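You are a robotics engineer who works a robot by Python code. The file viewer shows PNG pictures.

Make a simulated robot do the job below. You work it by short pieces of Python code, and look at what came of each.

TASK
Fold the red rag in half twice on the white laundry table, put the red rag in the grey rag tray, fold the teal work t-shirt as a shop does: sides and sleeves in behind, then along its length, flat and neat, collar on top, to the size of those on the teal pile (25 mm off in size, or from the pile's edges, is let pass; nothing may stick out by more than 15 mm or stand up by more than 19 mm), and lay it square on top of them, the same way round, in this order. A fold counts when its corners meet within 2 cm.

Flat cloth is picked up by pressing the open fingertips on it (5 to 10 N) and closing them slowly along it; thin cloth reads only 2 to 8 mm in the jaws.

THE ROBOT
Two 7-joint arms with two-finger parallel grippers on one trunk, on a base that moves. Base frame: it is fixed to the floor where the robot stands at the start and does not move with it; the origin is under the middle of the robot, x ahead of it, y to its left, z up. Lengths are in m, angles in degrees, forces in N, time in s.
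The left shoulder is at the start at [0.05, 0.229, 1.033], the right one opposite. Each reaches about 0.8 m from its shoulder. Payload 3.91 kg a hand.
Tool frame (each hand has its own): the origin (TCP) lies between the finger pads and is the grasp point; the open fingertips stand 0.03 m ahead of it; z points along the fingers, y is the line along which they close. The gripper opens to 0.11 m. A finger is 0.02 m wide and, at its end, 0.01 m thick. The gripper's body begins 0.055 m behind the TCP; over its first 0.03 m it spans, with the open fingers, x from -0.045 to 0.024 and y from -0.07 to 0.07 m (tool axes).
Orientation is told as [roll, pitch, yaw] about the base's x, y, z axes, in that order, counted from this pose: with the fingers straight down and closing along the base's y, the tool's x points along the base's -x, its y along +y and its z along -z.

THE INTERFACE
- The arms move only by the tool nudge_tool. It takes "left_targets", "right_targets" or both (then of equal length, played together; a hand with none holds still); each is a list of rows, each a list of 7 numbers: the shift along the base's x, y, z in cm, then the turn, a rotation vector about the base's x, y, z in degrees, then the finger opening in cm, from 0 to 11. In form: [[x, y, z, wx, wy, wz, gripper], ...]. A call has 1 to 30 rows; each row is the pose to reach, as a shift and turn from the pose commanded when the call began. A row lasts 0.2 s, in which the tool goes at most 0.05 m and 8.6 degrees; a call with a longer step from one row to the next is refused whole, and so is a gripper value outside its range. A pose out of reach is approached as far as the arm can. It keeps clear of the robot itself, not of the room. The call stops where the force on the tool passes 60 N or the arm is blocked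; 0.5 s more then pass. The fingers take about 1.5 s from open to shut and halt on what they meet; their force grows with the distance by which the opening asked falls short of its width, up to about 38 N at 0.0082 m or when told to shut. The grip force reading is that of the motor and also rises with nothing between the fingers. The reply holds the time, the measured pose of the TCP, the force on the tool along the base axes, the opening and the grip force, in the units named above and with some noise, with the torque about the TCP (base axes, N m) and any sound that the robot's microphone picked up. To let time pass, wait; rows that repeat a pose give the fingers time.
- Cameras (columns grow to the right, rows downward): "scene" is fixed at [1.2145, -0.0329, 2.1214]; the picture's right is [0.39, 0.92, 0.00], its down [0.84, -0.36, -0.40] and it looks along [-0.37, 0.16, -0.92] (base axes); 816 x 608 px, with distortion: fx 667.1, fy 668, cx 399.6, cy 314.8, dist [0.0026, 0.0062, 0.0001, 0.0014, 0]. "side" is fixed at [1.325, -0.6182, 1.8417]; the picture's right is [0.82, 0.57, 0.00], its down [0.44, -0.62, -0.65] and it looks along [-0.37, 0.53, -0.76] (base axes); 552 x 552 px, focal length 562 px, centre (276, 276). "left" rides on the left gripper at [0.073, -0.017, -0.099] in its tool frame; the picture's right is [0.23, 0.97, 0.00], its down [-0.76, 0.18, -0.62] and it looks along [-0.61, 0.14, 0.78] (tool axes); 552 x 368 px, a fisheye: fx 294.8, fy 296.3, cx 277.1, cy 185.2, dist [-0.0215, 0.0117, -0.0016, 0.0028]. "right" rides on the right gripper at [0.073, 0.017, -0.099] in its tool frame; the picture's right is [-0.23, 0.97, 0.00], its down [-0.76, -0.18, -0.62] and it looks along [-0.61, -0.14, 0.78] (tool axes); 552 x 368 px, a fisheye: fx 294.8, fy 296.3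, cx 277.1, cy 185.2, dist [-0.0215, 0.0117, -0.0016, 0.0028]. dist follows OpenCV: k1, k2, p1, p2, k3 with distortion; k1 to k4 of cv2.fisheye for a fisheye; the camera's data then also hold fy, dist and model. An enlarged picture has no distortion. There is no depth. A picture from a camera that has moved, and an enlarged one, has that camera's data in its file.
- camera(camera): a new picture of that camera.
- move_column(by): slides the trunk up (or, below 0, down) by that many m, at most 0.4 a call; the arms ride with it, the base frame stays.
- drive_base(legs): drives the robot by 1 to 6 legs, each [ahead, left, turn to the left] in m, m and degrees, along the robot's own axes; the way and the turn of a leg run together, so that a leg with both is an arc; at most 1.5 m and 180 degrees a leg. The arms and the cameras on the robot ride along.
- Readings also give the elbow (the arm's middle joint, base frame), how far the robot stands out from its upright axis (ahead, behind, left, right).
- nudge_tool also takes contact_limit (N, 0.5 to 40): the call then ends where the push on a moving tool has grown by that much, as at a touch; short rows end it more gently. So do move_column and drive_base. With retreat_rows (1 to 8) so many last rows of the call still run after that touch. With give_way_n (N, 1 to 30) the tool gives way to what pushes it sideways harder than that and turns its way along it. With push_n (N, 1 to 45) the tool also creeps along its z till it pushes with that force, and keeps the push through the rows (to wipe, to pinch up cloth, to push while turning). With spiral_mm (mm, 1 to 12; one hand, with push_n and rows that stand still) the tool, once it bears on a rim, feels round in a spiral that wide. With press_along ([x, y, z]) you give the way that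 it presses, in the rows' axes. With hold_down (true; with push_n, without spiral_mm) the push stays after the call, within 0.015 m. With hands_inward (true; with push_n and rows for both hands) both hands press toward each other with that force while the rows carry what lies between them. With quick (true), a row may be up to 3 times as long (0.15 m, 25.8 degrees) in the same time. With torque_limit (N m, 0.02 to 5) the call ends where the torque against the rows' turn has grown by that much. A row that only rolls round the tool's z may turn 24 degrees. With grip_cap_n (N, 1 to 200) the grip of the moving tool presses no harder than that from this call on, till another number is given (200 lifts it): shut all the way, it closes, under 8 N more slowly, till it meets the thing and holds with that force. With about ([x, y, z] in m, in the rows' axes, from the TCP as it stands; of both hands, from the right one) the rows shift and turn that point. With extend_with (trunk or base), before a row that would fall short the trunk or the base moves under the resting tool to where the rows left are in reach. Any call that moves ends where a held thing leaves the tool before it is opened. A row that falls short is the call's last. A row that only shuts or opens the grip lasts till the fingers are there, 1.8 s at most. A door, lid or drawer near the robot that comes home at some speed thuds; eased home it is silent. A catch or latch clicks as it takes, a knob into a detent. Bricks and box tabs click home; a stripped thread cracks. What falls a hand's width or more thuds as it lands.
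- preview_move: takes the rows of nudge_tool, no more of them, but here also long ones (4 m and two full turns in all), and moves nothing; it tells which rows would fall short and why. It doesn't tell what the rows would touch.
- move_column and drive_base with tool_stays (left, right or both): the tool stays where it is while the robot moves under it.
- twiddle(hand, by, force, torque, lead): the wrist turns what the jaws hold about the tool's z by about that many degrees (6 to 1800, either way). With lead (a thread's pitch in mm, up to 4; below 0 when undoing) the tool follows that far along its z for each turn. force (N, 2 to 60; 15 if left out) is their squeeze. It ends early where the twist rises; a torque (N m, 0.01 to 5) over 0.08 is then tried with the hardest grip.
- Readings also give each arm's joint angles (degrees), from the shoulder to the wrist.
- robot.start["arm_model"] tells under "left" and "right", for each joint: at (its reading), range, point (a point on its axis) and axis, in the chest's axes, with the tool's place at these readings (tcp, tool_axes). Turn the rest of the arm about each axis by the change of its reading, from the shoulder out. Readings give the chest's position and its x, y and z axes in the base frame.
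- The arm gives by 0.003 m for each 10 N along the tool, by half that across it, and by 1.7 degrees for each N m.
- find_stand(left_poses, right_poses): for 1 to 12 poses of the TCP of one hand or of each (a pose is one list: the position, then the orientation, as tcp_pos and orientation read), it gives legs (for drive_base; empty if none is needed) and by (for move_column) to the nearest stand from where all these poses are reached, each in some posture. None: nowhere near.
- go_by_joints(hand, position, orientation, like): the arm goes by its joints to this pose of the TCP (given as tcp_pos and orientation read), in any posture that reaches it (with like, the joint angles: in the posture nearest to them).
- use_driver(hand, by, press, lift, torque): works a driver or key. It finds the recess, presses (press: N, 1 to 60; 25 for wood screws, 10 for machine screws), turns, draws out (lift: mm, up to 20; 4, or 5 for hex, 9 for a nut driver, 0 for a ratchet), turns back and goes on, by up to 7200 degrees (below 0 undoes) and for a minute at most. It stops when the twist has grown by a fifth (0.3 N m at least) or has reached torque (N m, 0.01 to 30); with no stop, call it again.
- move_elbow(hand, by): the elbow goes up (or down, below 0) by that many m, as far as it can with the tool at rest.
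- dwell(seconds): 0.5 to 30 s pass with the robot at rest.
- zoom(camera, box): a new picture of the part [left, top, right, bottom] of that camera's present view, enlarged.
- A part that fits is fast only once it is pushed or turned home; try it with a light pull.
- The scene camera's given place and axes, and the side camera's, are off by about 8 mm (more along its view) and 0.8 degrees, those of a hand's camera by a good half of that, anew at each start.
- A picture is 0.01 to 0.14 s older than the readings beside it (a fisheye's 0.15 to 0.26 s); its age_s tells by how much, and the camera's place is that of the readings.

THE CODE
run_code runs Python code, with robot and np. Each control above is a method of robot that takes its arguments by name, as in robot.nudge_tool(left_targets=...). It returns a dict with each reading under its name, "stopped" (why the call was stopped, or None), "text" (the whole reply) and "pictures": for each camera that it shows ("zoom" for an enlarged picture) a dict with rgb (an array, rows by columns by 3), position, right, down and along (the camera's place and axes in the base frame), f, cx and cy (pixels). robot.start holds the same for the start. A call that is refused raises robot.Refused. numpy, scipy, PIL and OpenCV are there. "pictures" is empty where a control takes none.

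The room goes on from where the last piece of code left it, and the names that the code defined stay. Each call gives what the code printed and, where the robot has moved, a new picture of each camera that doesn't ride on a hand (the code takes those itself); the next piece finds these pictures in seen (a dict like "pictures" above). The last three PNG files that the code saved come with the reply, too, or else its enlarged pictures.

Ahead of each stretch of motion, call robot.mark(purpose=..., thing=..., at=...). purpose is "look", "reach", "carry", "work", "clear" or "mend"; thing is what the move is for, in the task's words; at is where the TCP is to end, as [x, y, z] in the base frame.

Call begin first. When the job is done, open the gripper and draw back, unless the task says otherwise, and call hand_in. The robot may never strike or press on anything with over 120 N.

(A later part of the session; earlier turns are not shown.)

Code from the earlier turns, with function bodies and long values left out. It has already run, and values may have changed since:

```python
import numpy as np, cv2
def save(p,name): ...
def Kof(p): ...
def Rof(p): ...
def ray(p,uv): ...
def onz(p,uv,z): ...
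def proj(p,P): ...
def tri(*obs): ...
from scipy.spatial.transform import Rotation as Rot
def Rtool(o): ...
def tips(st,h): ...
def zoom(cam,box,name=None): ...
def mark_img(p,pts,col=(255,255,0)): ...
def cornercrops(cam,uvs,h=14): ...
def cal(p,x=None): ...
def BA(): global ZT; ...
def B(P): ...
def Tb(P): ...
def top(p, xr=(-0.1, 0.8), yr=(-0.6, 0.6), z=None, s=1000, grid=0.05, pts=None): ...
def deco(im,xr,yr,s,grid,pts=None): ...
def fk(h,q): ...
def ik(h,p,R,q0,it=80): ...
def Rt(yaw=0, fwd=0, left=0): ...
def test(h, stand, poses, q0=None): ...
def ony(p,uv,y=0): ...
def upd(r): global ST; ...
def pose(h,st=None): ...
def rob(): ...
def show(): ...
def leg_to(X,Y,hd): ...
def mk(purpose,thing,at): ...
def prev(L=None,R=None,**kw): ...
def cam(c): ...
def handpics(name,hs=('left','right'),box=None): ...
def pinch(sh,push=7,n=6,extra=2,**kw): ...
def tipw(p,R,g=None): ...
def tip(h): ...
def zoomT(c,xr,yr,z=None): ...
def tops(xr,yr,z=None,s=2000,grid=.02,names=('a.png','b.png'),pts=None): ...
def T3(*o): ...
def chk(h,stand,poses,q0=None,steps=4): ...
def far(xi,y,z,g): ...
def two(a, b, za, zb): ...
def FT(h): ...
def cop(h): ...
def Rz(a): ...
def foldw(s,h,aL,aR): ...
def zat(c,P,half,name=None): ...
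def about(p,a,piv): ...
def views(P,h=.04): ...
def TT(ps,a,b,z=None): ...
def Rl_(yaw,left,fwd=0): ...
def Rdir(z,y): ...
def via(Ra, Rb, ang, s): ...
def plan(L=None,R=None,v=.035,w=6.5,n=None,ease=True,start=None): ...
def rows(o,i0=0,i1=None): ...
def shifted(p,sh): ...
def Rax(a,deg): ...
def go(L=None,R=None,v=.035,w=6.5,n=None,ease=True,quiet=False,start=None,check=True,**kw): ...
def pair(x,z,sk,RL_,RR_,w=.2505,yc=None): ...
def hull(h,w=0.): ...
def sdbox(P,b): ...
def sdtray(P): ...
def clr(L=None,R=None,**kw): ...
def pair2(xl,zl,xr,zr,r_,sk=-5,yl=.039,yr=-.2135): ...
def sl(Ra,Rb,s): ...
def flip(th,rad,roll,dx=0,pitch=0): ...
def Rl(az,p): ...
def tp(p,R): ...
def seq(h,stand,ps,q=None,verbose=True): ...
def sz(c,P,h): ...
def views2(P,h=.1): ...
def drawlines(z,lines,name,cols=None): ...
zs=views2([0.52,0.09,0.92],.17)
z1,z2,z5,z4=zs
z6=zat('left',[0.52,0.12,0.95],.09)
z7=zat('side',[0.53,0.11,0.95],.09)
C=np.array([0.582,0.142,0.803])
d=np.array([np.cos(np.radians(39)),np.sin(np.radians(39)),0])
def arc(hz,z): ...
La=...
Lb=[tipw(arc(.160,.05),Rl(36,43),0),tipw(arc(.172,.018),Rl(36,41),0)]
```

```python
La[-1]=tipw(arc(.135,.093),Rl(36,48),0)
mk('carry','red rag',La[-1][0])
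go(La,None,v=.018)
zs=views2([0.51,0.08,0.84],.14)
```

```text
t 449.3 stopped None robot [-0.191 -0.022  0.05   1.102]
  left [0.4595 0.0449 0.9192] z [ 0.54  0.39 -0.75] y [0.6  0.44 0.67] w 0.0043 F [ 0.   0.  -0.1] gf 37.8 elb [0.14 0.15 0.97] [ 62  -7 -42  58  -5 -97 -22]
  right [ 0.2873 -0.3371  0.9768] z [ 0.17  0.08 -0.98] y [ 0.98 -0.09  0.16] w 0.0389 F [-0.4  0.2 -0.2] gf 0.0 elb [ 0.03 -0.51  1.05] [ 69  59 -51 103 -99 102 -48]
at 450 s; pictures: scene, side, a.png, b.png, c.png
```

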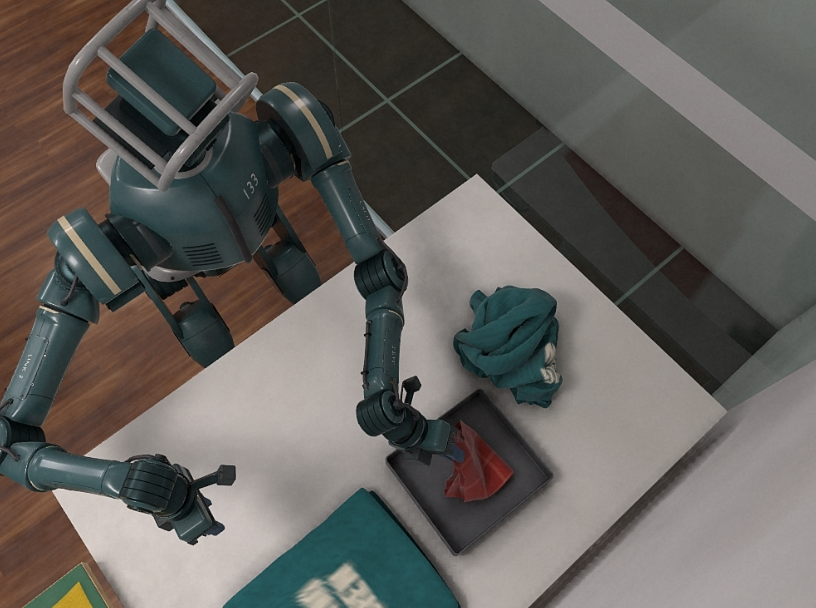

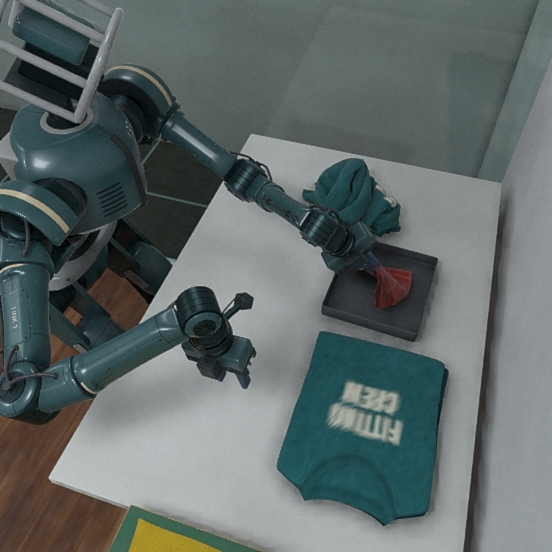

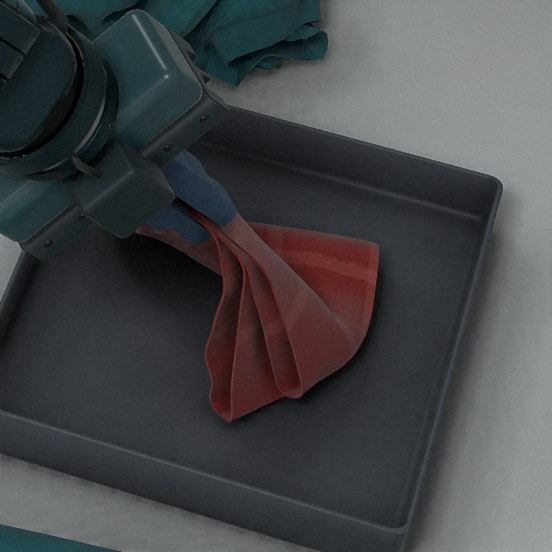

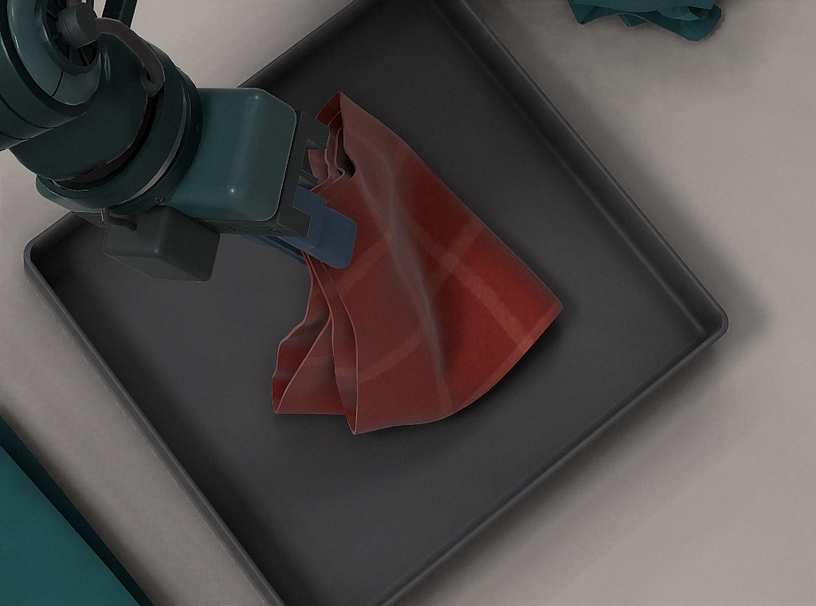

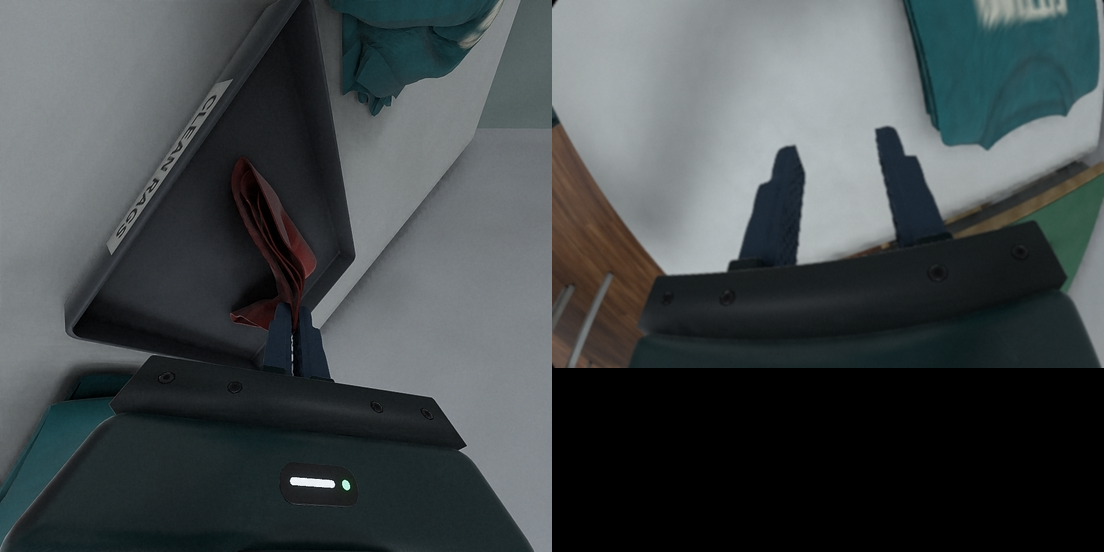

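```python
z1,z2,z5,z4=zs
print('El',T3((z1,(229,420)),(z2,(275,413))),'Eu',T3((z1,(298,398)),(z2,(354,433))),'N',T3((z2,(341,93)),(z5,(243,156))),'C',T3((z1,(378,245)),(z2,(562,307))))
print(tip('left'))
z6=zat('left',[0.50,0.05,0.85],.07);z7=zat('side',[0.51,0.04,0.84],.07);z8=zat('scene',[0.51,0.04,0.84],.07);save(z6['rgb'],'a.png');save(z7['rgb'],'b.png');save(z8['rgb'],'c.png')
```

```text
El (array([0.5055, 0.007 , 0.8113]), array([0.0006, 0.0006])) Eu (array([0.535 , 0.0277, 0.8152]), array([0.0005, 0.0005])) N (array([0.4172, 0.1263, 0.8178]), array([0.0005, 0.0005])) C (array([0.5555, 0.1379, 0.8159]), array([0.0003, 0.0003]))
[0.4756 0.0567 0.8968]
at 450 s; pictures: a.png, b.png, c.png
```

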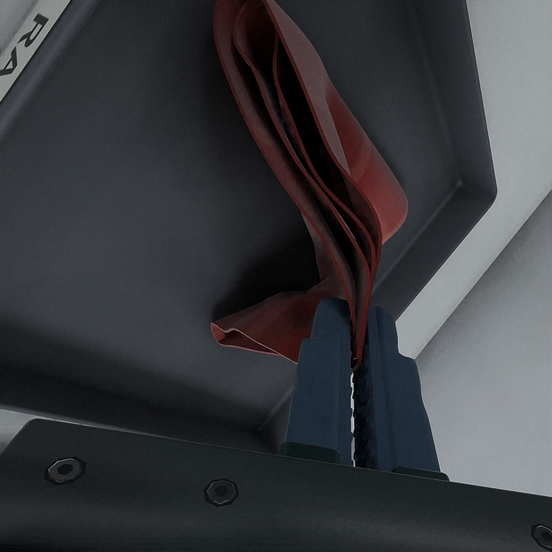

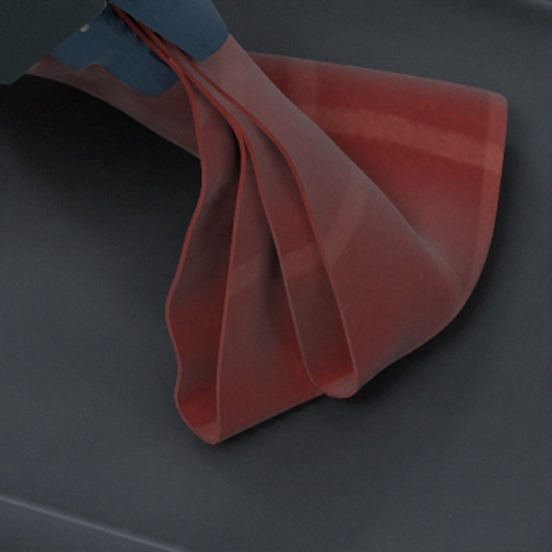

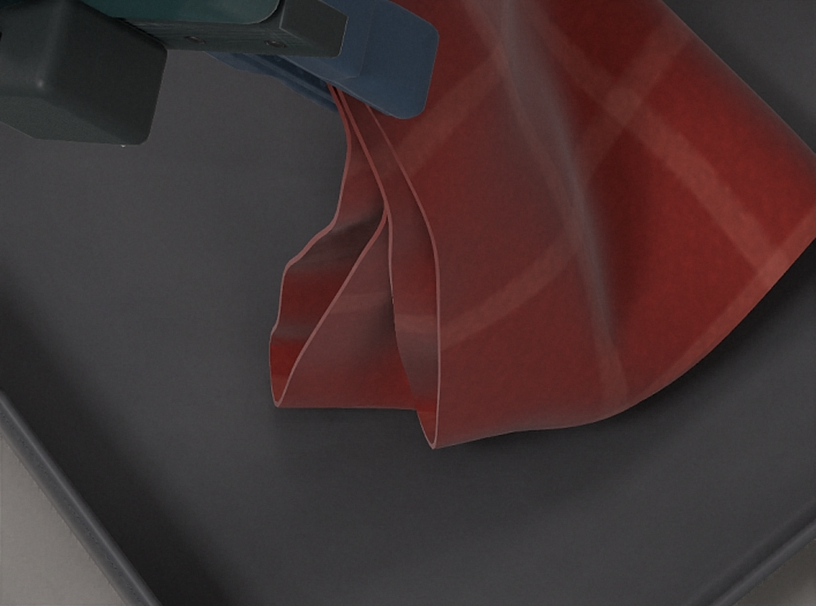

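```python
Lb=[tipw([0.452,0.048,0.870],Rl(33,48),0),tipw([0.434,0.038,0.838],Rl(32,51),0)]
clr(Lb)
mk('carry','red rag',Lb[-1][0])
go(Lb,None,v=.012)
zs=views2([0.49,0.07,0.82],.12)
```

```text
clear {'left': {'body-tray': 0.036, 'fing-table': 0.034, 'fing-tray': 0.019}}
t 451.6 stopped None robot [-0.191 -0.022  0.05   1.102]
  left [0.4183 0.0277 0.8606] z [ 0.54  0.33 -0.78] y [0.66 0.41 0.63] w 0.0043 F [-0.4 -0.1 -0.4] gf 37.5 elb [0.11 0.17 0.92] [ 52  -4 -45  69  -5 -98 -21]
  right [ 0.2874 -0.3372  0.9768] z [ 0.17  0.08 -0.98] y [ 0.98 -0.09  0.16] w 0.0389 F [-0.6  0.2 -0.4] gf 0.0 elb [ 0.03 -0.51  1.05] [ 69  59 -51 103 -99 102 -48]
at 452 s; pictures: scene, side, a.png, b.png, c.png
```

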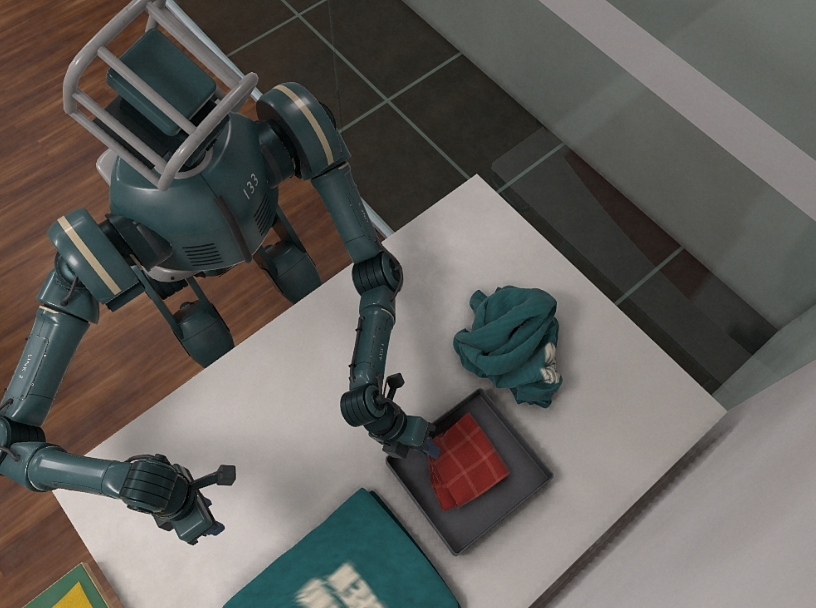

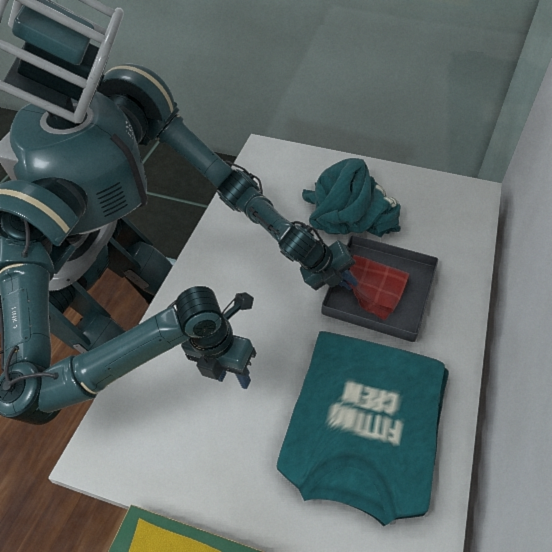

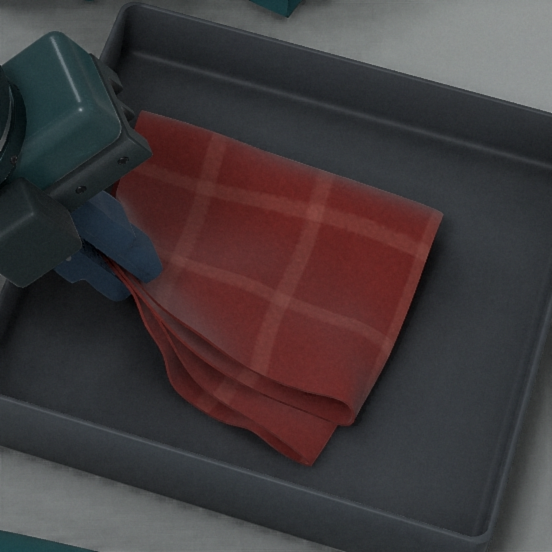

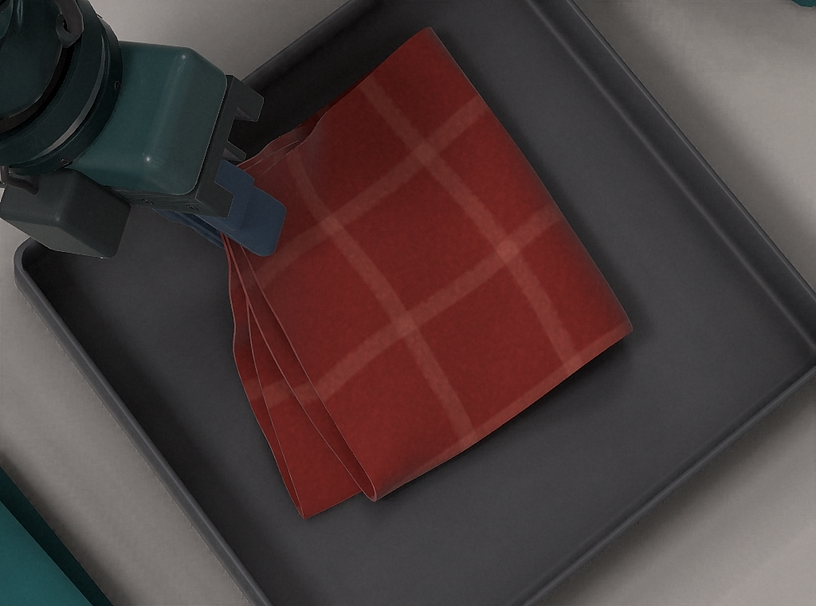

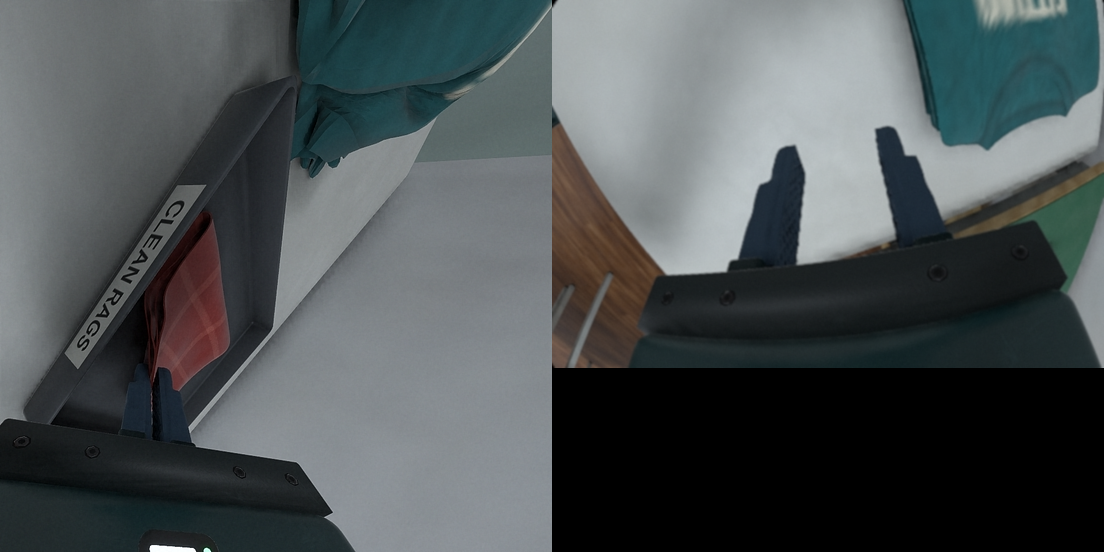

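```python
z1,z2,z5,z4=zs
El=T3((z1,(312,465)),(z2,(304,518)));Eu=T3((z1,(350,425)),(z2,(374,500)));N=T3((z1,(142,111)),(z2,(430,27)));Cc=T3((z1,(443,213)),(z2,(632,329)))
print(El,Eu,N,Cc);t=tip('left');print(t)
n=np.linalg.norm
print('gap',n(El[0]-Eu[0]),'C-El',n(Cc[0]-El[0]),'C-Eu',n(Cc[0]-Eu[0]),'C-N',n(Cc[0]-N[0]),'tip-El',n(t-El[0]),'tip-Eu',n(t-Eu[0]),'tip-N',n(t-N[0]),'tip-C',n(t-Cc[0]))
z6=zat('left',[0.45,0.08,0.82],.06);z7=zat('side',[0.49,0.02,0.82],.06);z8=zat('scene',[0.53,0.07,0.82],.08);save(z6['rgb'],'a.png');save(z7['rgb'],'b.png');save(z8['rgb'],'c.png')
```

```text
(array([ 0.5235, -0.0115,  0.8044]), array([0., 0.])) (array([0.5351, 0.0132, 0.8049]), array([0.0005, 0.0005])) (array([0.4138, 0.1518, 0.8131]), array([0.0005, 0.0005])) (array([0.5523, 0.13  , 0.8171]), array([0.0002, 0.0002]))
[0.4344 0.0376 0.8373]
gap 0.027292856208172882 C-El 0.14495854579844544 C-Eu 0.11868833135569816 C-N 0.14026221871908345 tip-El 0.10693071454441617 tip-Eu 0.10856420879853573 tip-N 0.11851924868568131 tip-C 0.15112816453256986
at 452 s; pictures: a.png, b.png, c.png
```

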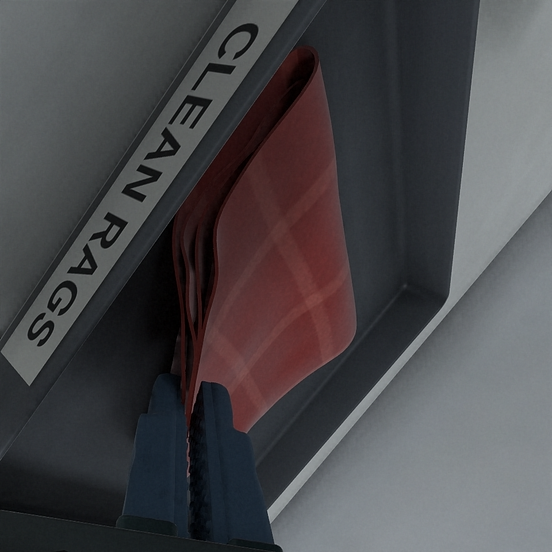

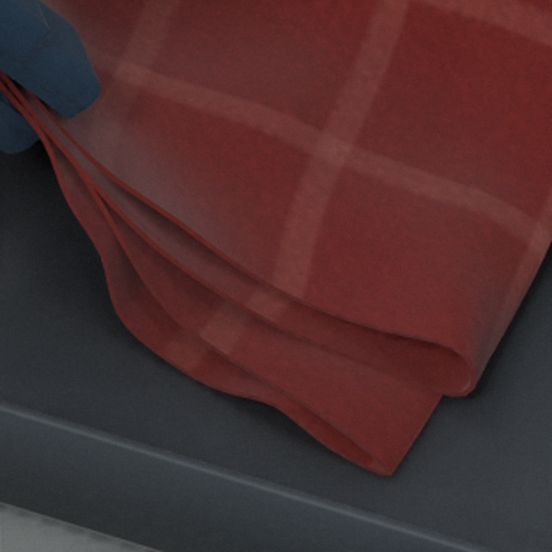

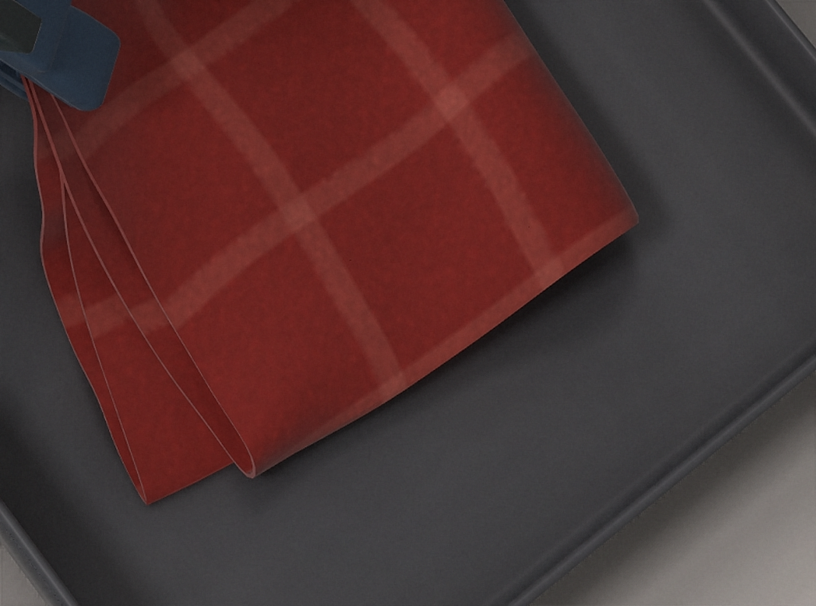

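```python
Lc=[tipw([0.455,0.052,0.885],Rl(32,53),0),tipw([0.495,0.08,0.955],Rl(31,56),0),tipw([0.525,0.10,1.02],Rl(30,56),0)]
F=lambda R:R@Rot.from_euler('z',180,degrees=True).as_matrix()
rollz=lambda R,a:R@Rot.from_euler('z',a,degrees=True).as_matrix()
Ld=[tipw([0.525,0.10,1.02],rollz(Rl(30,56),a),0) for a in (-60,-120,-180)]
Le=[tipw(arc(.047,.156),F(Rl(30,56)),0),tipw(arc(.093,.13),F(Rl(30,55)),0),tipw(arc(.133,.088),F(Rl(30,53)),0),tipw(arc(.16,.045),F(Rl(30,52)),0),tipw(arc(.17,.02),F(Rl(30,50)),0)]
clr(Lc+Ld+Le);print(prev(Lc+Ld+Le)['text'])
```

```text
clear {'left': {'body-tray': 0.018, 'fing-table': 0.019, 'fing-tray': 0.019}}
48 rows; every row is in reach
every row is in reach
at 452 s; pictures: scene, side
```

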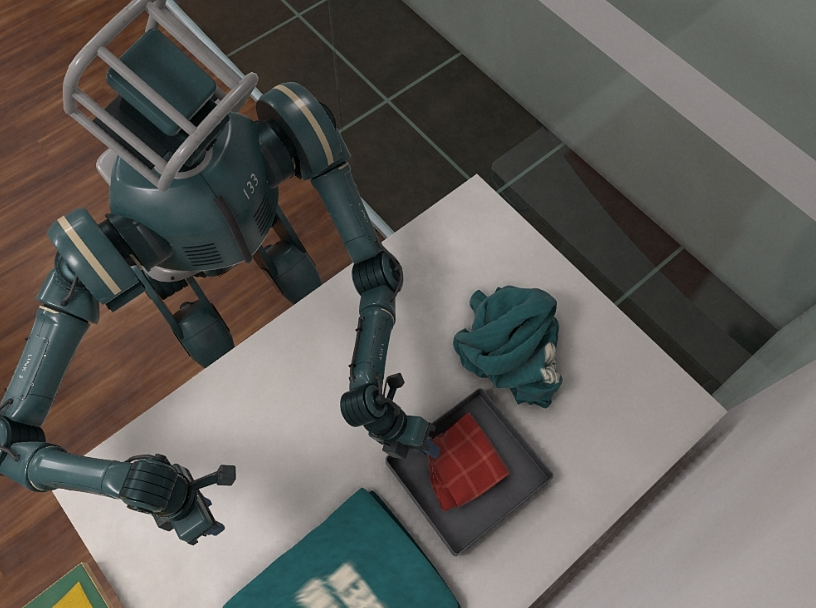

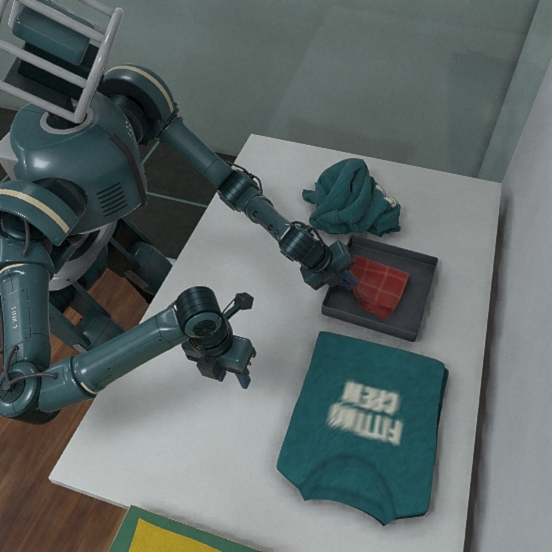

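```python
mk('mend','red rag',Ld[-1][0])
go(Lc[:2]+[tipw([0.52,0.097,1.01],Rl(30,56),0)]+Ld,None,v=.025,w=6.8)
zs=views2([0.53,0.09,0.93],.13)
```

```text
t 460.6 stopped None robot [-0.191 -0.022  0.05   1.102]
  left [0.5108 0.0919 1.0446] z [ 0.48  0.28 -0.83] y [-0.72 -0.41 -0.56] w 0.0043 F [-0.1 -0.2 -0.7] gf 38.3 elb [0.16 0.12 1.08] [ 82 -16  -5  35 -21 -93 131]
  right [ 0.2874 -0.3372  0.9768] z [ 0.17  0.08 -0.98] y [ 0.98 -0.09  0.16] w 0.0389 F [-0.4  0.1 -0.2] gf 0.1 elb [ 0.03 -0.51  1.05] [ 69  59 -51 103 -99 102 -48]
at 461 s; pictures: scene, side, a.png, b.png, c.png
```

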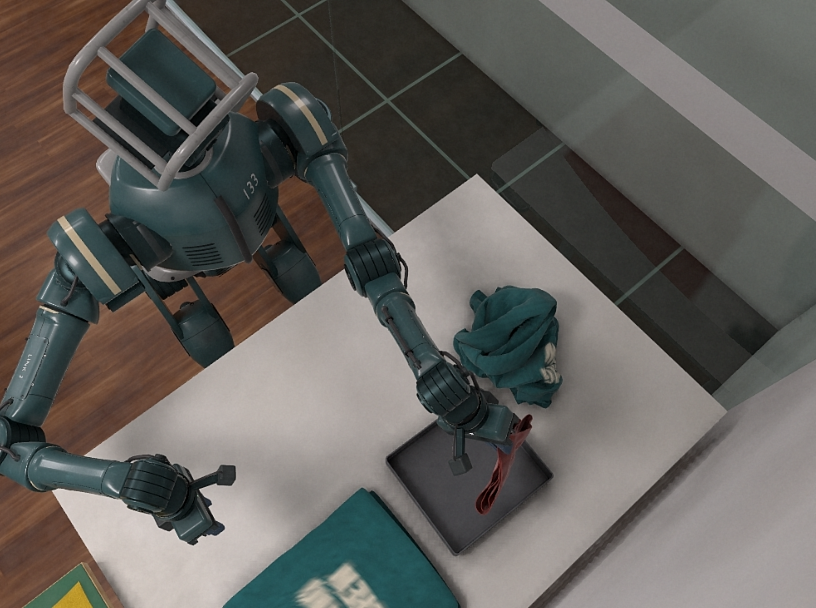

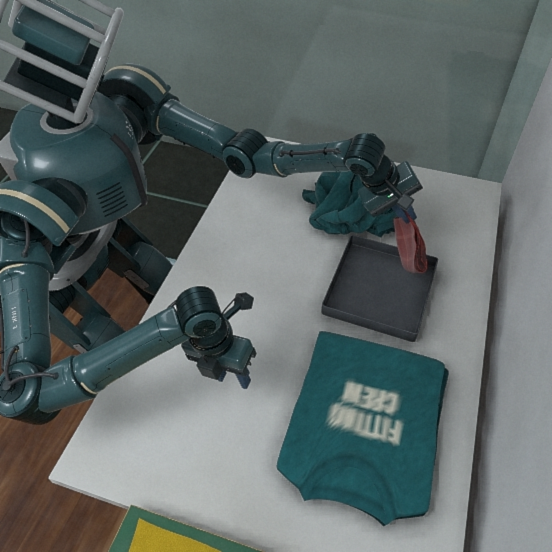

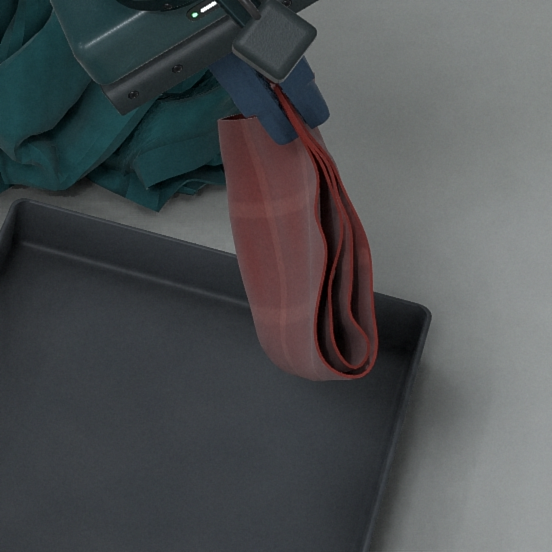

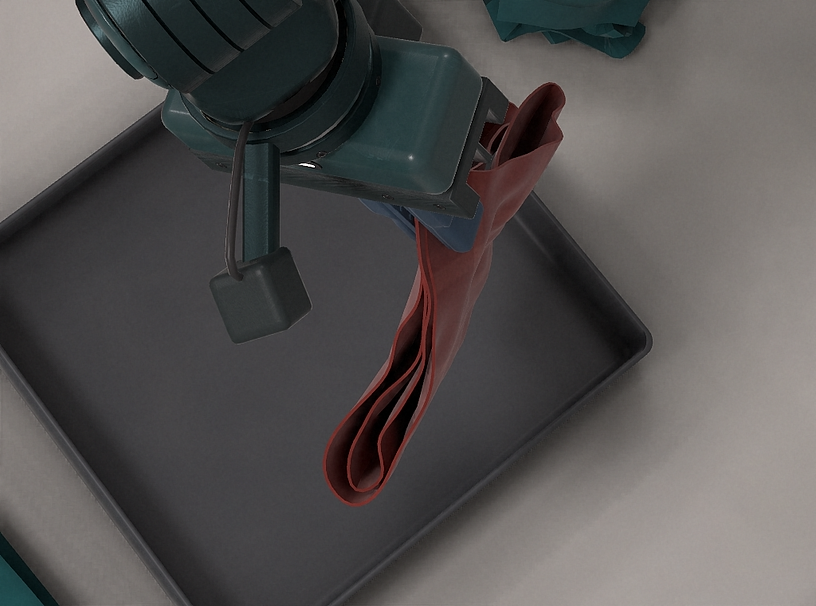

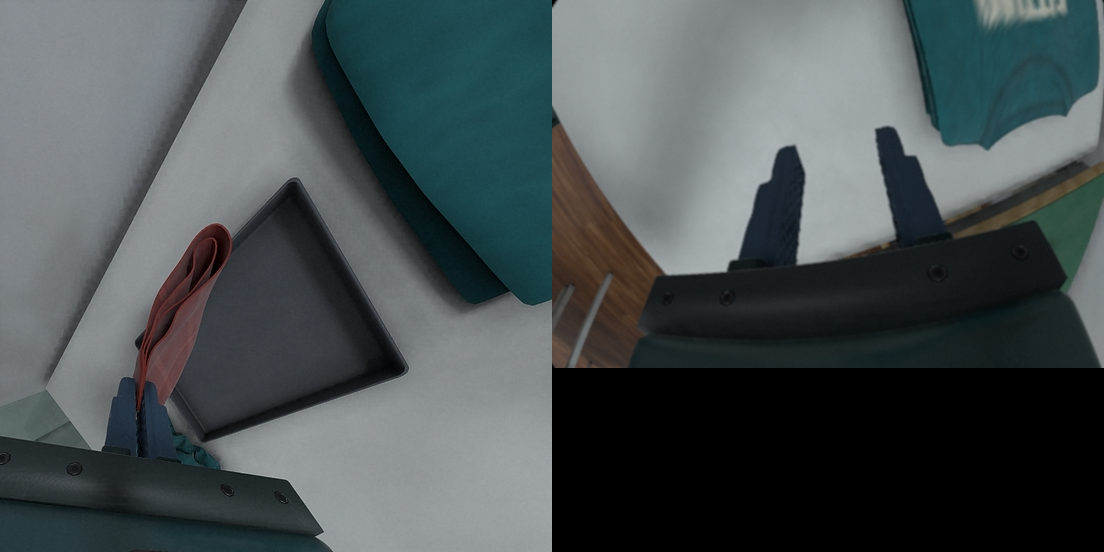

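```python
C=np.array([0.566,0.132,0.803]);d=np.array([np.cos(np.radians(40)),np.sin(np.radians(40)),0])
Le=[tipw(arc(.022,.185),F(Rl(32,52)),0),tipw(arc(.04,.157),F(Rl(35,53)),0),tipw(arc(.093,.124),F(Rl(37,55)),0),tipw(arc(.136,.073),F(Rl(37,54)),0),tipw(arc(.158,.036),F(Rl(37,51)),0)]
clr(Le);print(prev(Le)['text'])
mk('carry','red rag',Le[-1][0])
go(Le,None,v=.016)
zs=views2([0.49,0.07,0.82],.12)
```

```text
clear {'left': {'body-tray': 0.032, 'fing-table': 0.035, 'fing-tray': 0.028}}
9 rows; every row is in reach
every row is in reach
t 464.6 stopped None robot [-0.191 -0.022  0.05   1.101]
  left [0.4298 0.0188 0.8631] z [ 0.5   0.37 -0.78] y [-0.62 -0.47 -0.63] w 0.0043 F [-0.2  0.1 -0.1] gf 37.7 elb [0.09 0.1  0.92] [ 49 -19 -24  60 -29 -94 151]
  right [ 0.2874 -0.3371  0.9768] z [ 0.17  0.08 -0.98] y [ 0.98 -0.09  0.16] w 0.0389 F [-0.6  0.3 -0.3] gf 0.1 elb [ 0.03 -0.51  1.05] [ 69  59 -51 102 -99 102 -47]
at 465 s; pictures: scene, side, a.png, b.png, c.png
```

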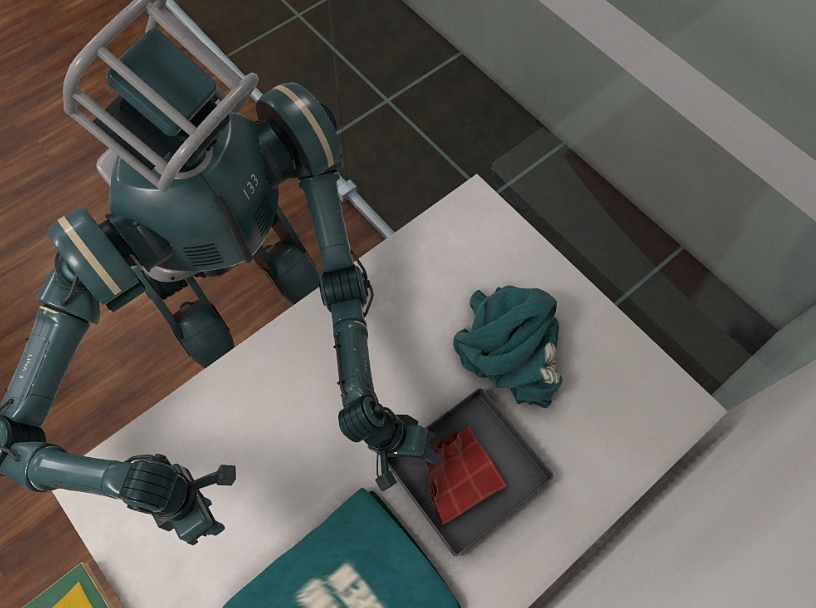

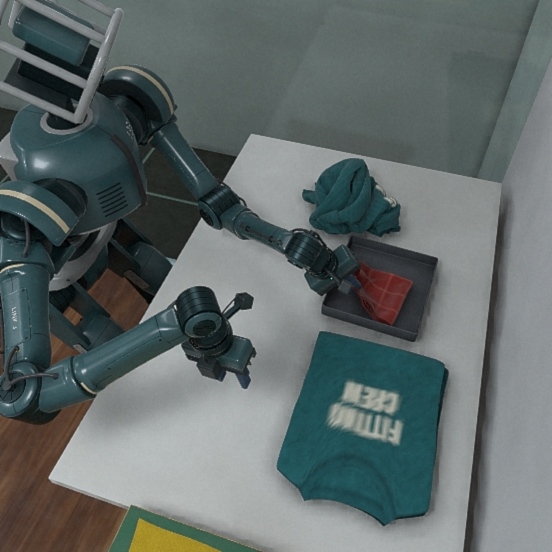

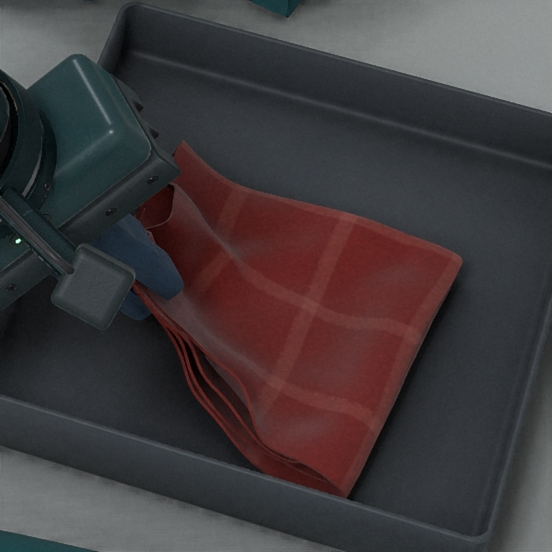

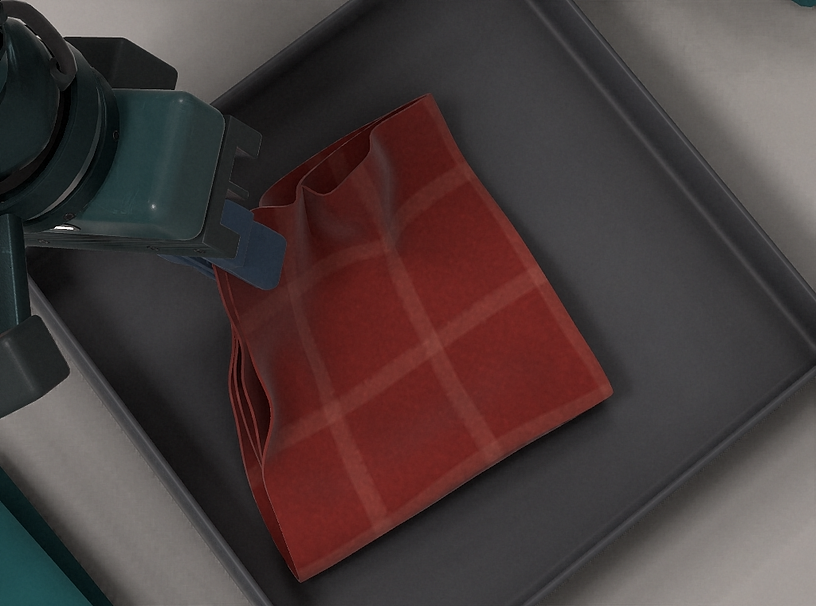

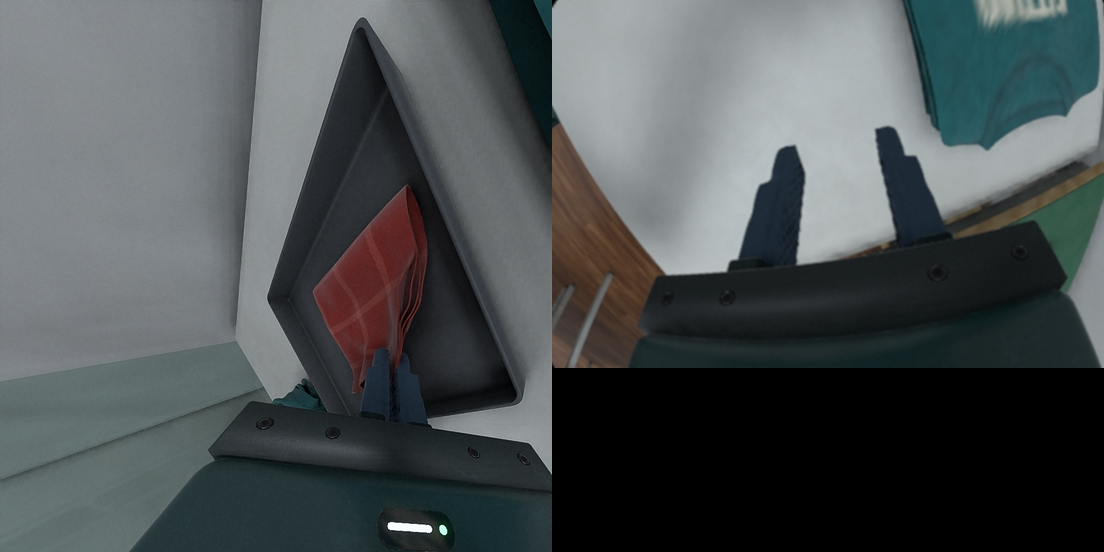

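```python
z1,z2,z5,z4=zs
E=T3((z1,(184,141)),(z2,(430,94)));N=T3((z1,(346,496)),(z2,(300,581)));Cc=T3((z1,(463,261)),(z2,(612,393)))
print(E,N,Cc,'S flat',E[0]+N[0]-Cc[0],tip('left'))
z7=zat('side',[0.435,0.10,0.81],.04);z8=zat('scene',[0.435,0.10,0.81],.04);save(z7['rgb'],'b.png');save(z8['rgb'],'c.png')
```

```text
(array([0.4358, 0.1307, 0.8234]), array([0.0003, 0.0003])) (array([ 0.5397, -0.029 ,  0.813 ]), array([0.0002, 0.0002])) (array([0.5649, 0.108 , 0.8144]), array([0., 0.])) S flat [ 0.4106 -0.0063  0.822 ] [0.4448 0.0301 0.8397]
at 465 s; pictures: b.png, c.png
```

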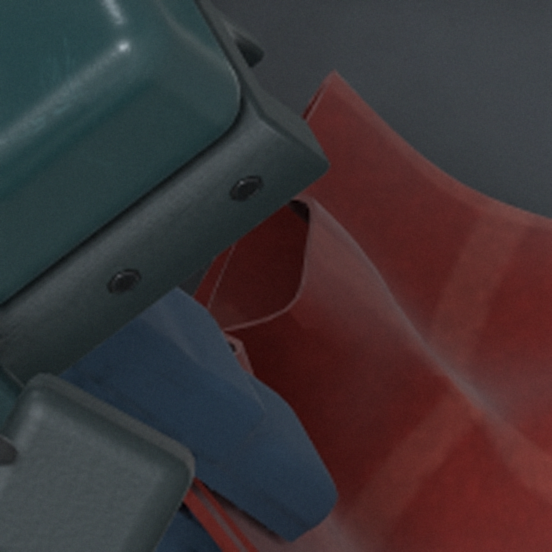

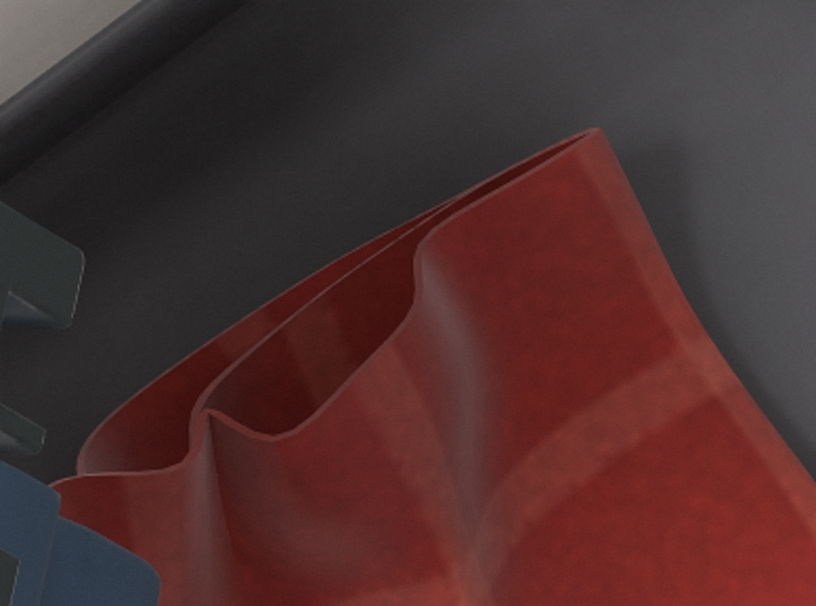

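```python
Lf=[tipw([0.434,0.014,0.832],F(Rl(38,51)),0),tipw([0.429,0.007,0.822],F(Rl(39,51)),0)]
c=clr(Lf);print(prev(Lf)['text'])
if c['left'].get('body-tray',1)>.008:
    mk('carry','red rag',Lf[-1][0])
    go(Lf,None,v=.01)
    zs=views2([0.49,0.06,0.82],.12)
```

```text
clear {'left': {'body-tray': 0.033, 'fing-table': 0.018, 'fing-tray': 0.007}}
2 rows; every row is in reach
every row is in reach
t 465.9 stopped None robot [-0.191 -0.022  0.05   1.102]
  left [ 0.4143 -0.0042  0.8451] z [ 0.49  0.4  -0.78] y [-0.6  -0.49 -0.63] w 0.0043 F [-0.1  0.1 -0.2] gf 37.8 elb [0.08 0.09 0.92] [ 48 -20 -29  58 -28 -94 158]
  right [ 0.2874 -0.3372  0.9768] z [ 0.17  0.08 -0.98] y [ 0.98 -0.09  0.16] w 0.0389 F [-0.5  0.1 -0.3] gf 0.0 elb [ 0.03 -0.51  1.05] [ 69  59 -51 103 -99 102 -47]
at 466 s; pictures: scene, side, a.png, b.png, c.png
```

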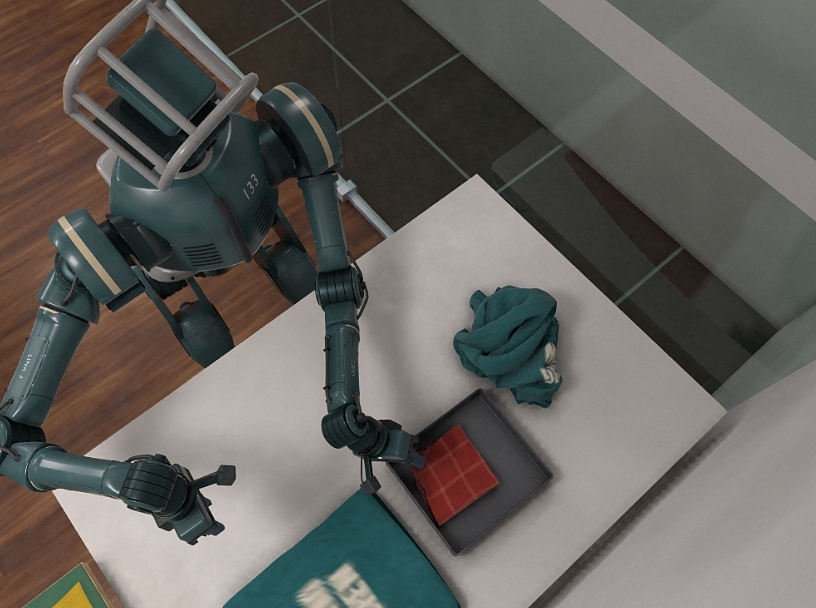

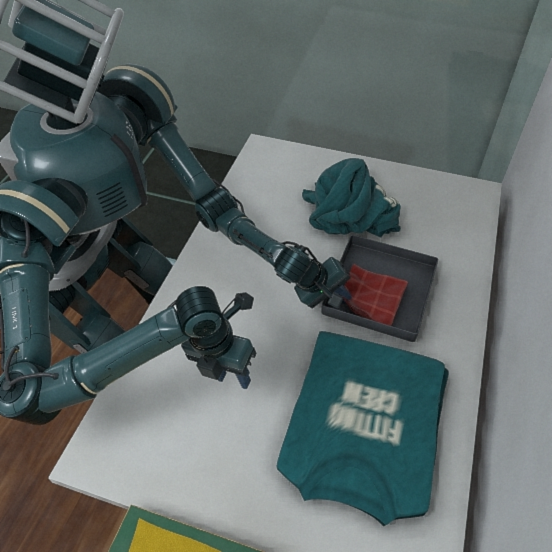

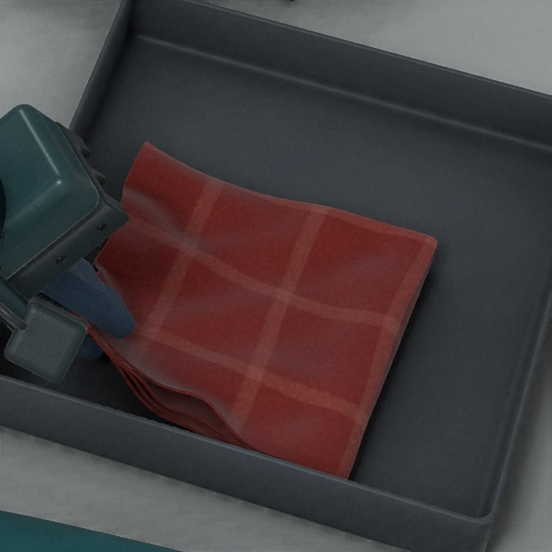

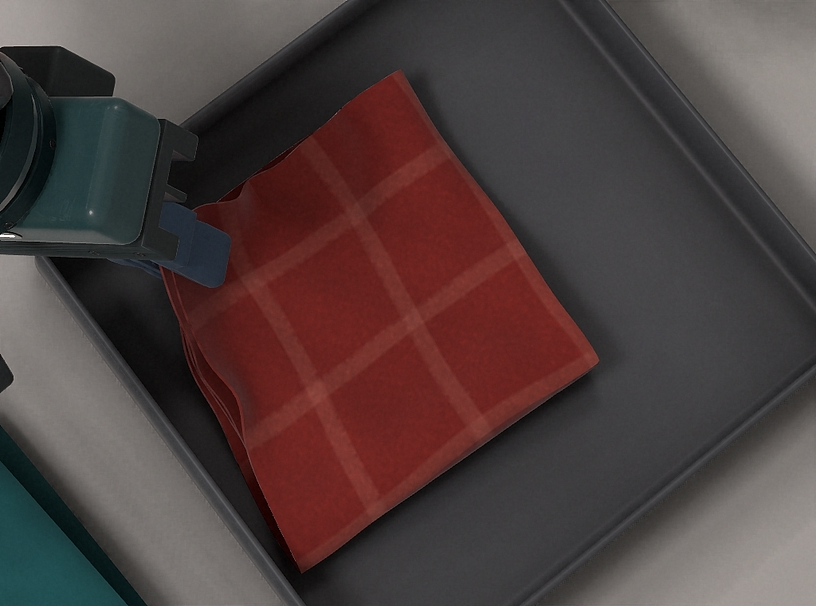

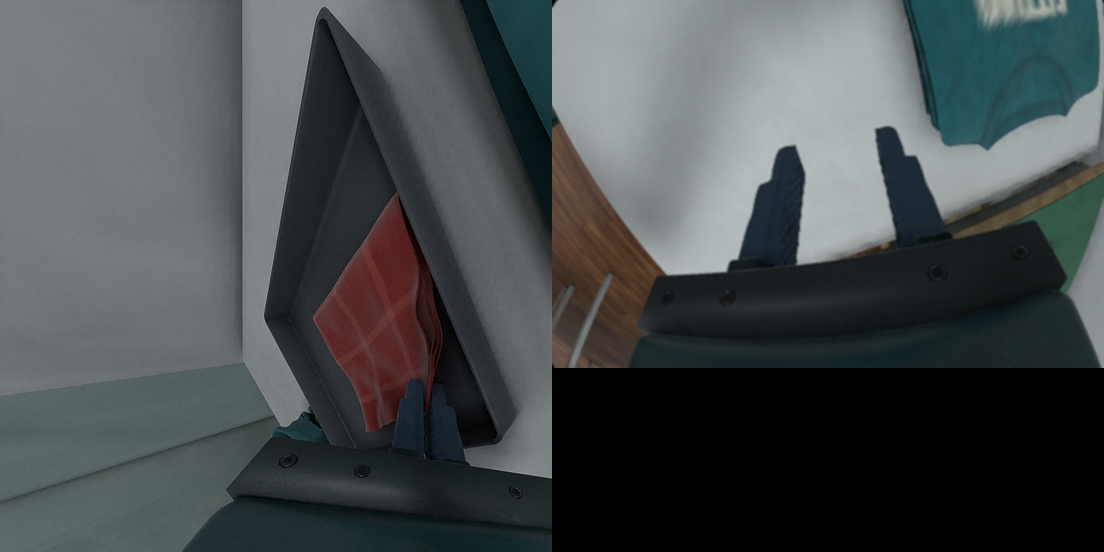

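```python
z1,z2,z5,z4=zs
E=T3((z1,(147,141)),(z2,(401,70)));Cc=T3((z1,(438,241)),(z2,(598,361)));print(E,Cc,Tb(onz(cal(z2),(302,572),.813)))
z6=zat('left',E[0]+[0,-.01,-.008],.03);z7=zat('side',E[0]+[0,-.01,-.008],.035);z8=zat('scene',E[0]+[0,-.01,-.008],.035);save(z6['rgb'],'a.png');save(z7['rgb'],'b.png');save(z8['rgb'],'c.png')
```

```text
(array([0.4203, 0.1192, 0.8188]), array([0.0002, 0.0002])) (array([0.5527, 0.1009, 0.8199]), array([0.0001, 0.0001])) [ 0.5378 -0.0361  0.813 ]
at 466 s; pictures: a.png, b.png, c.png
```

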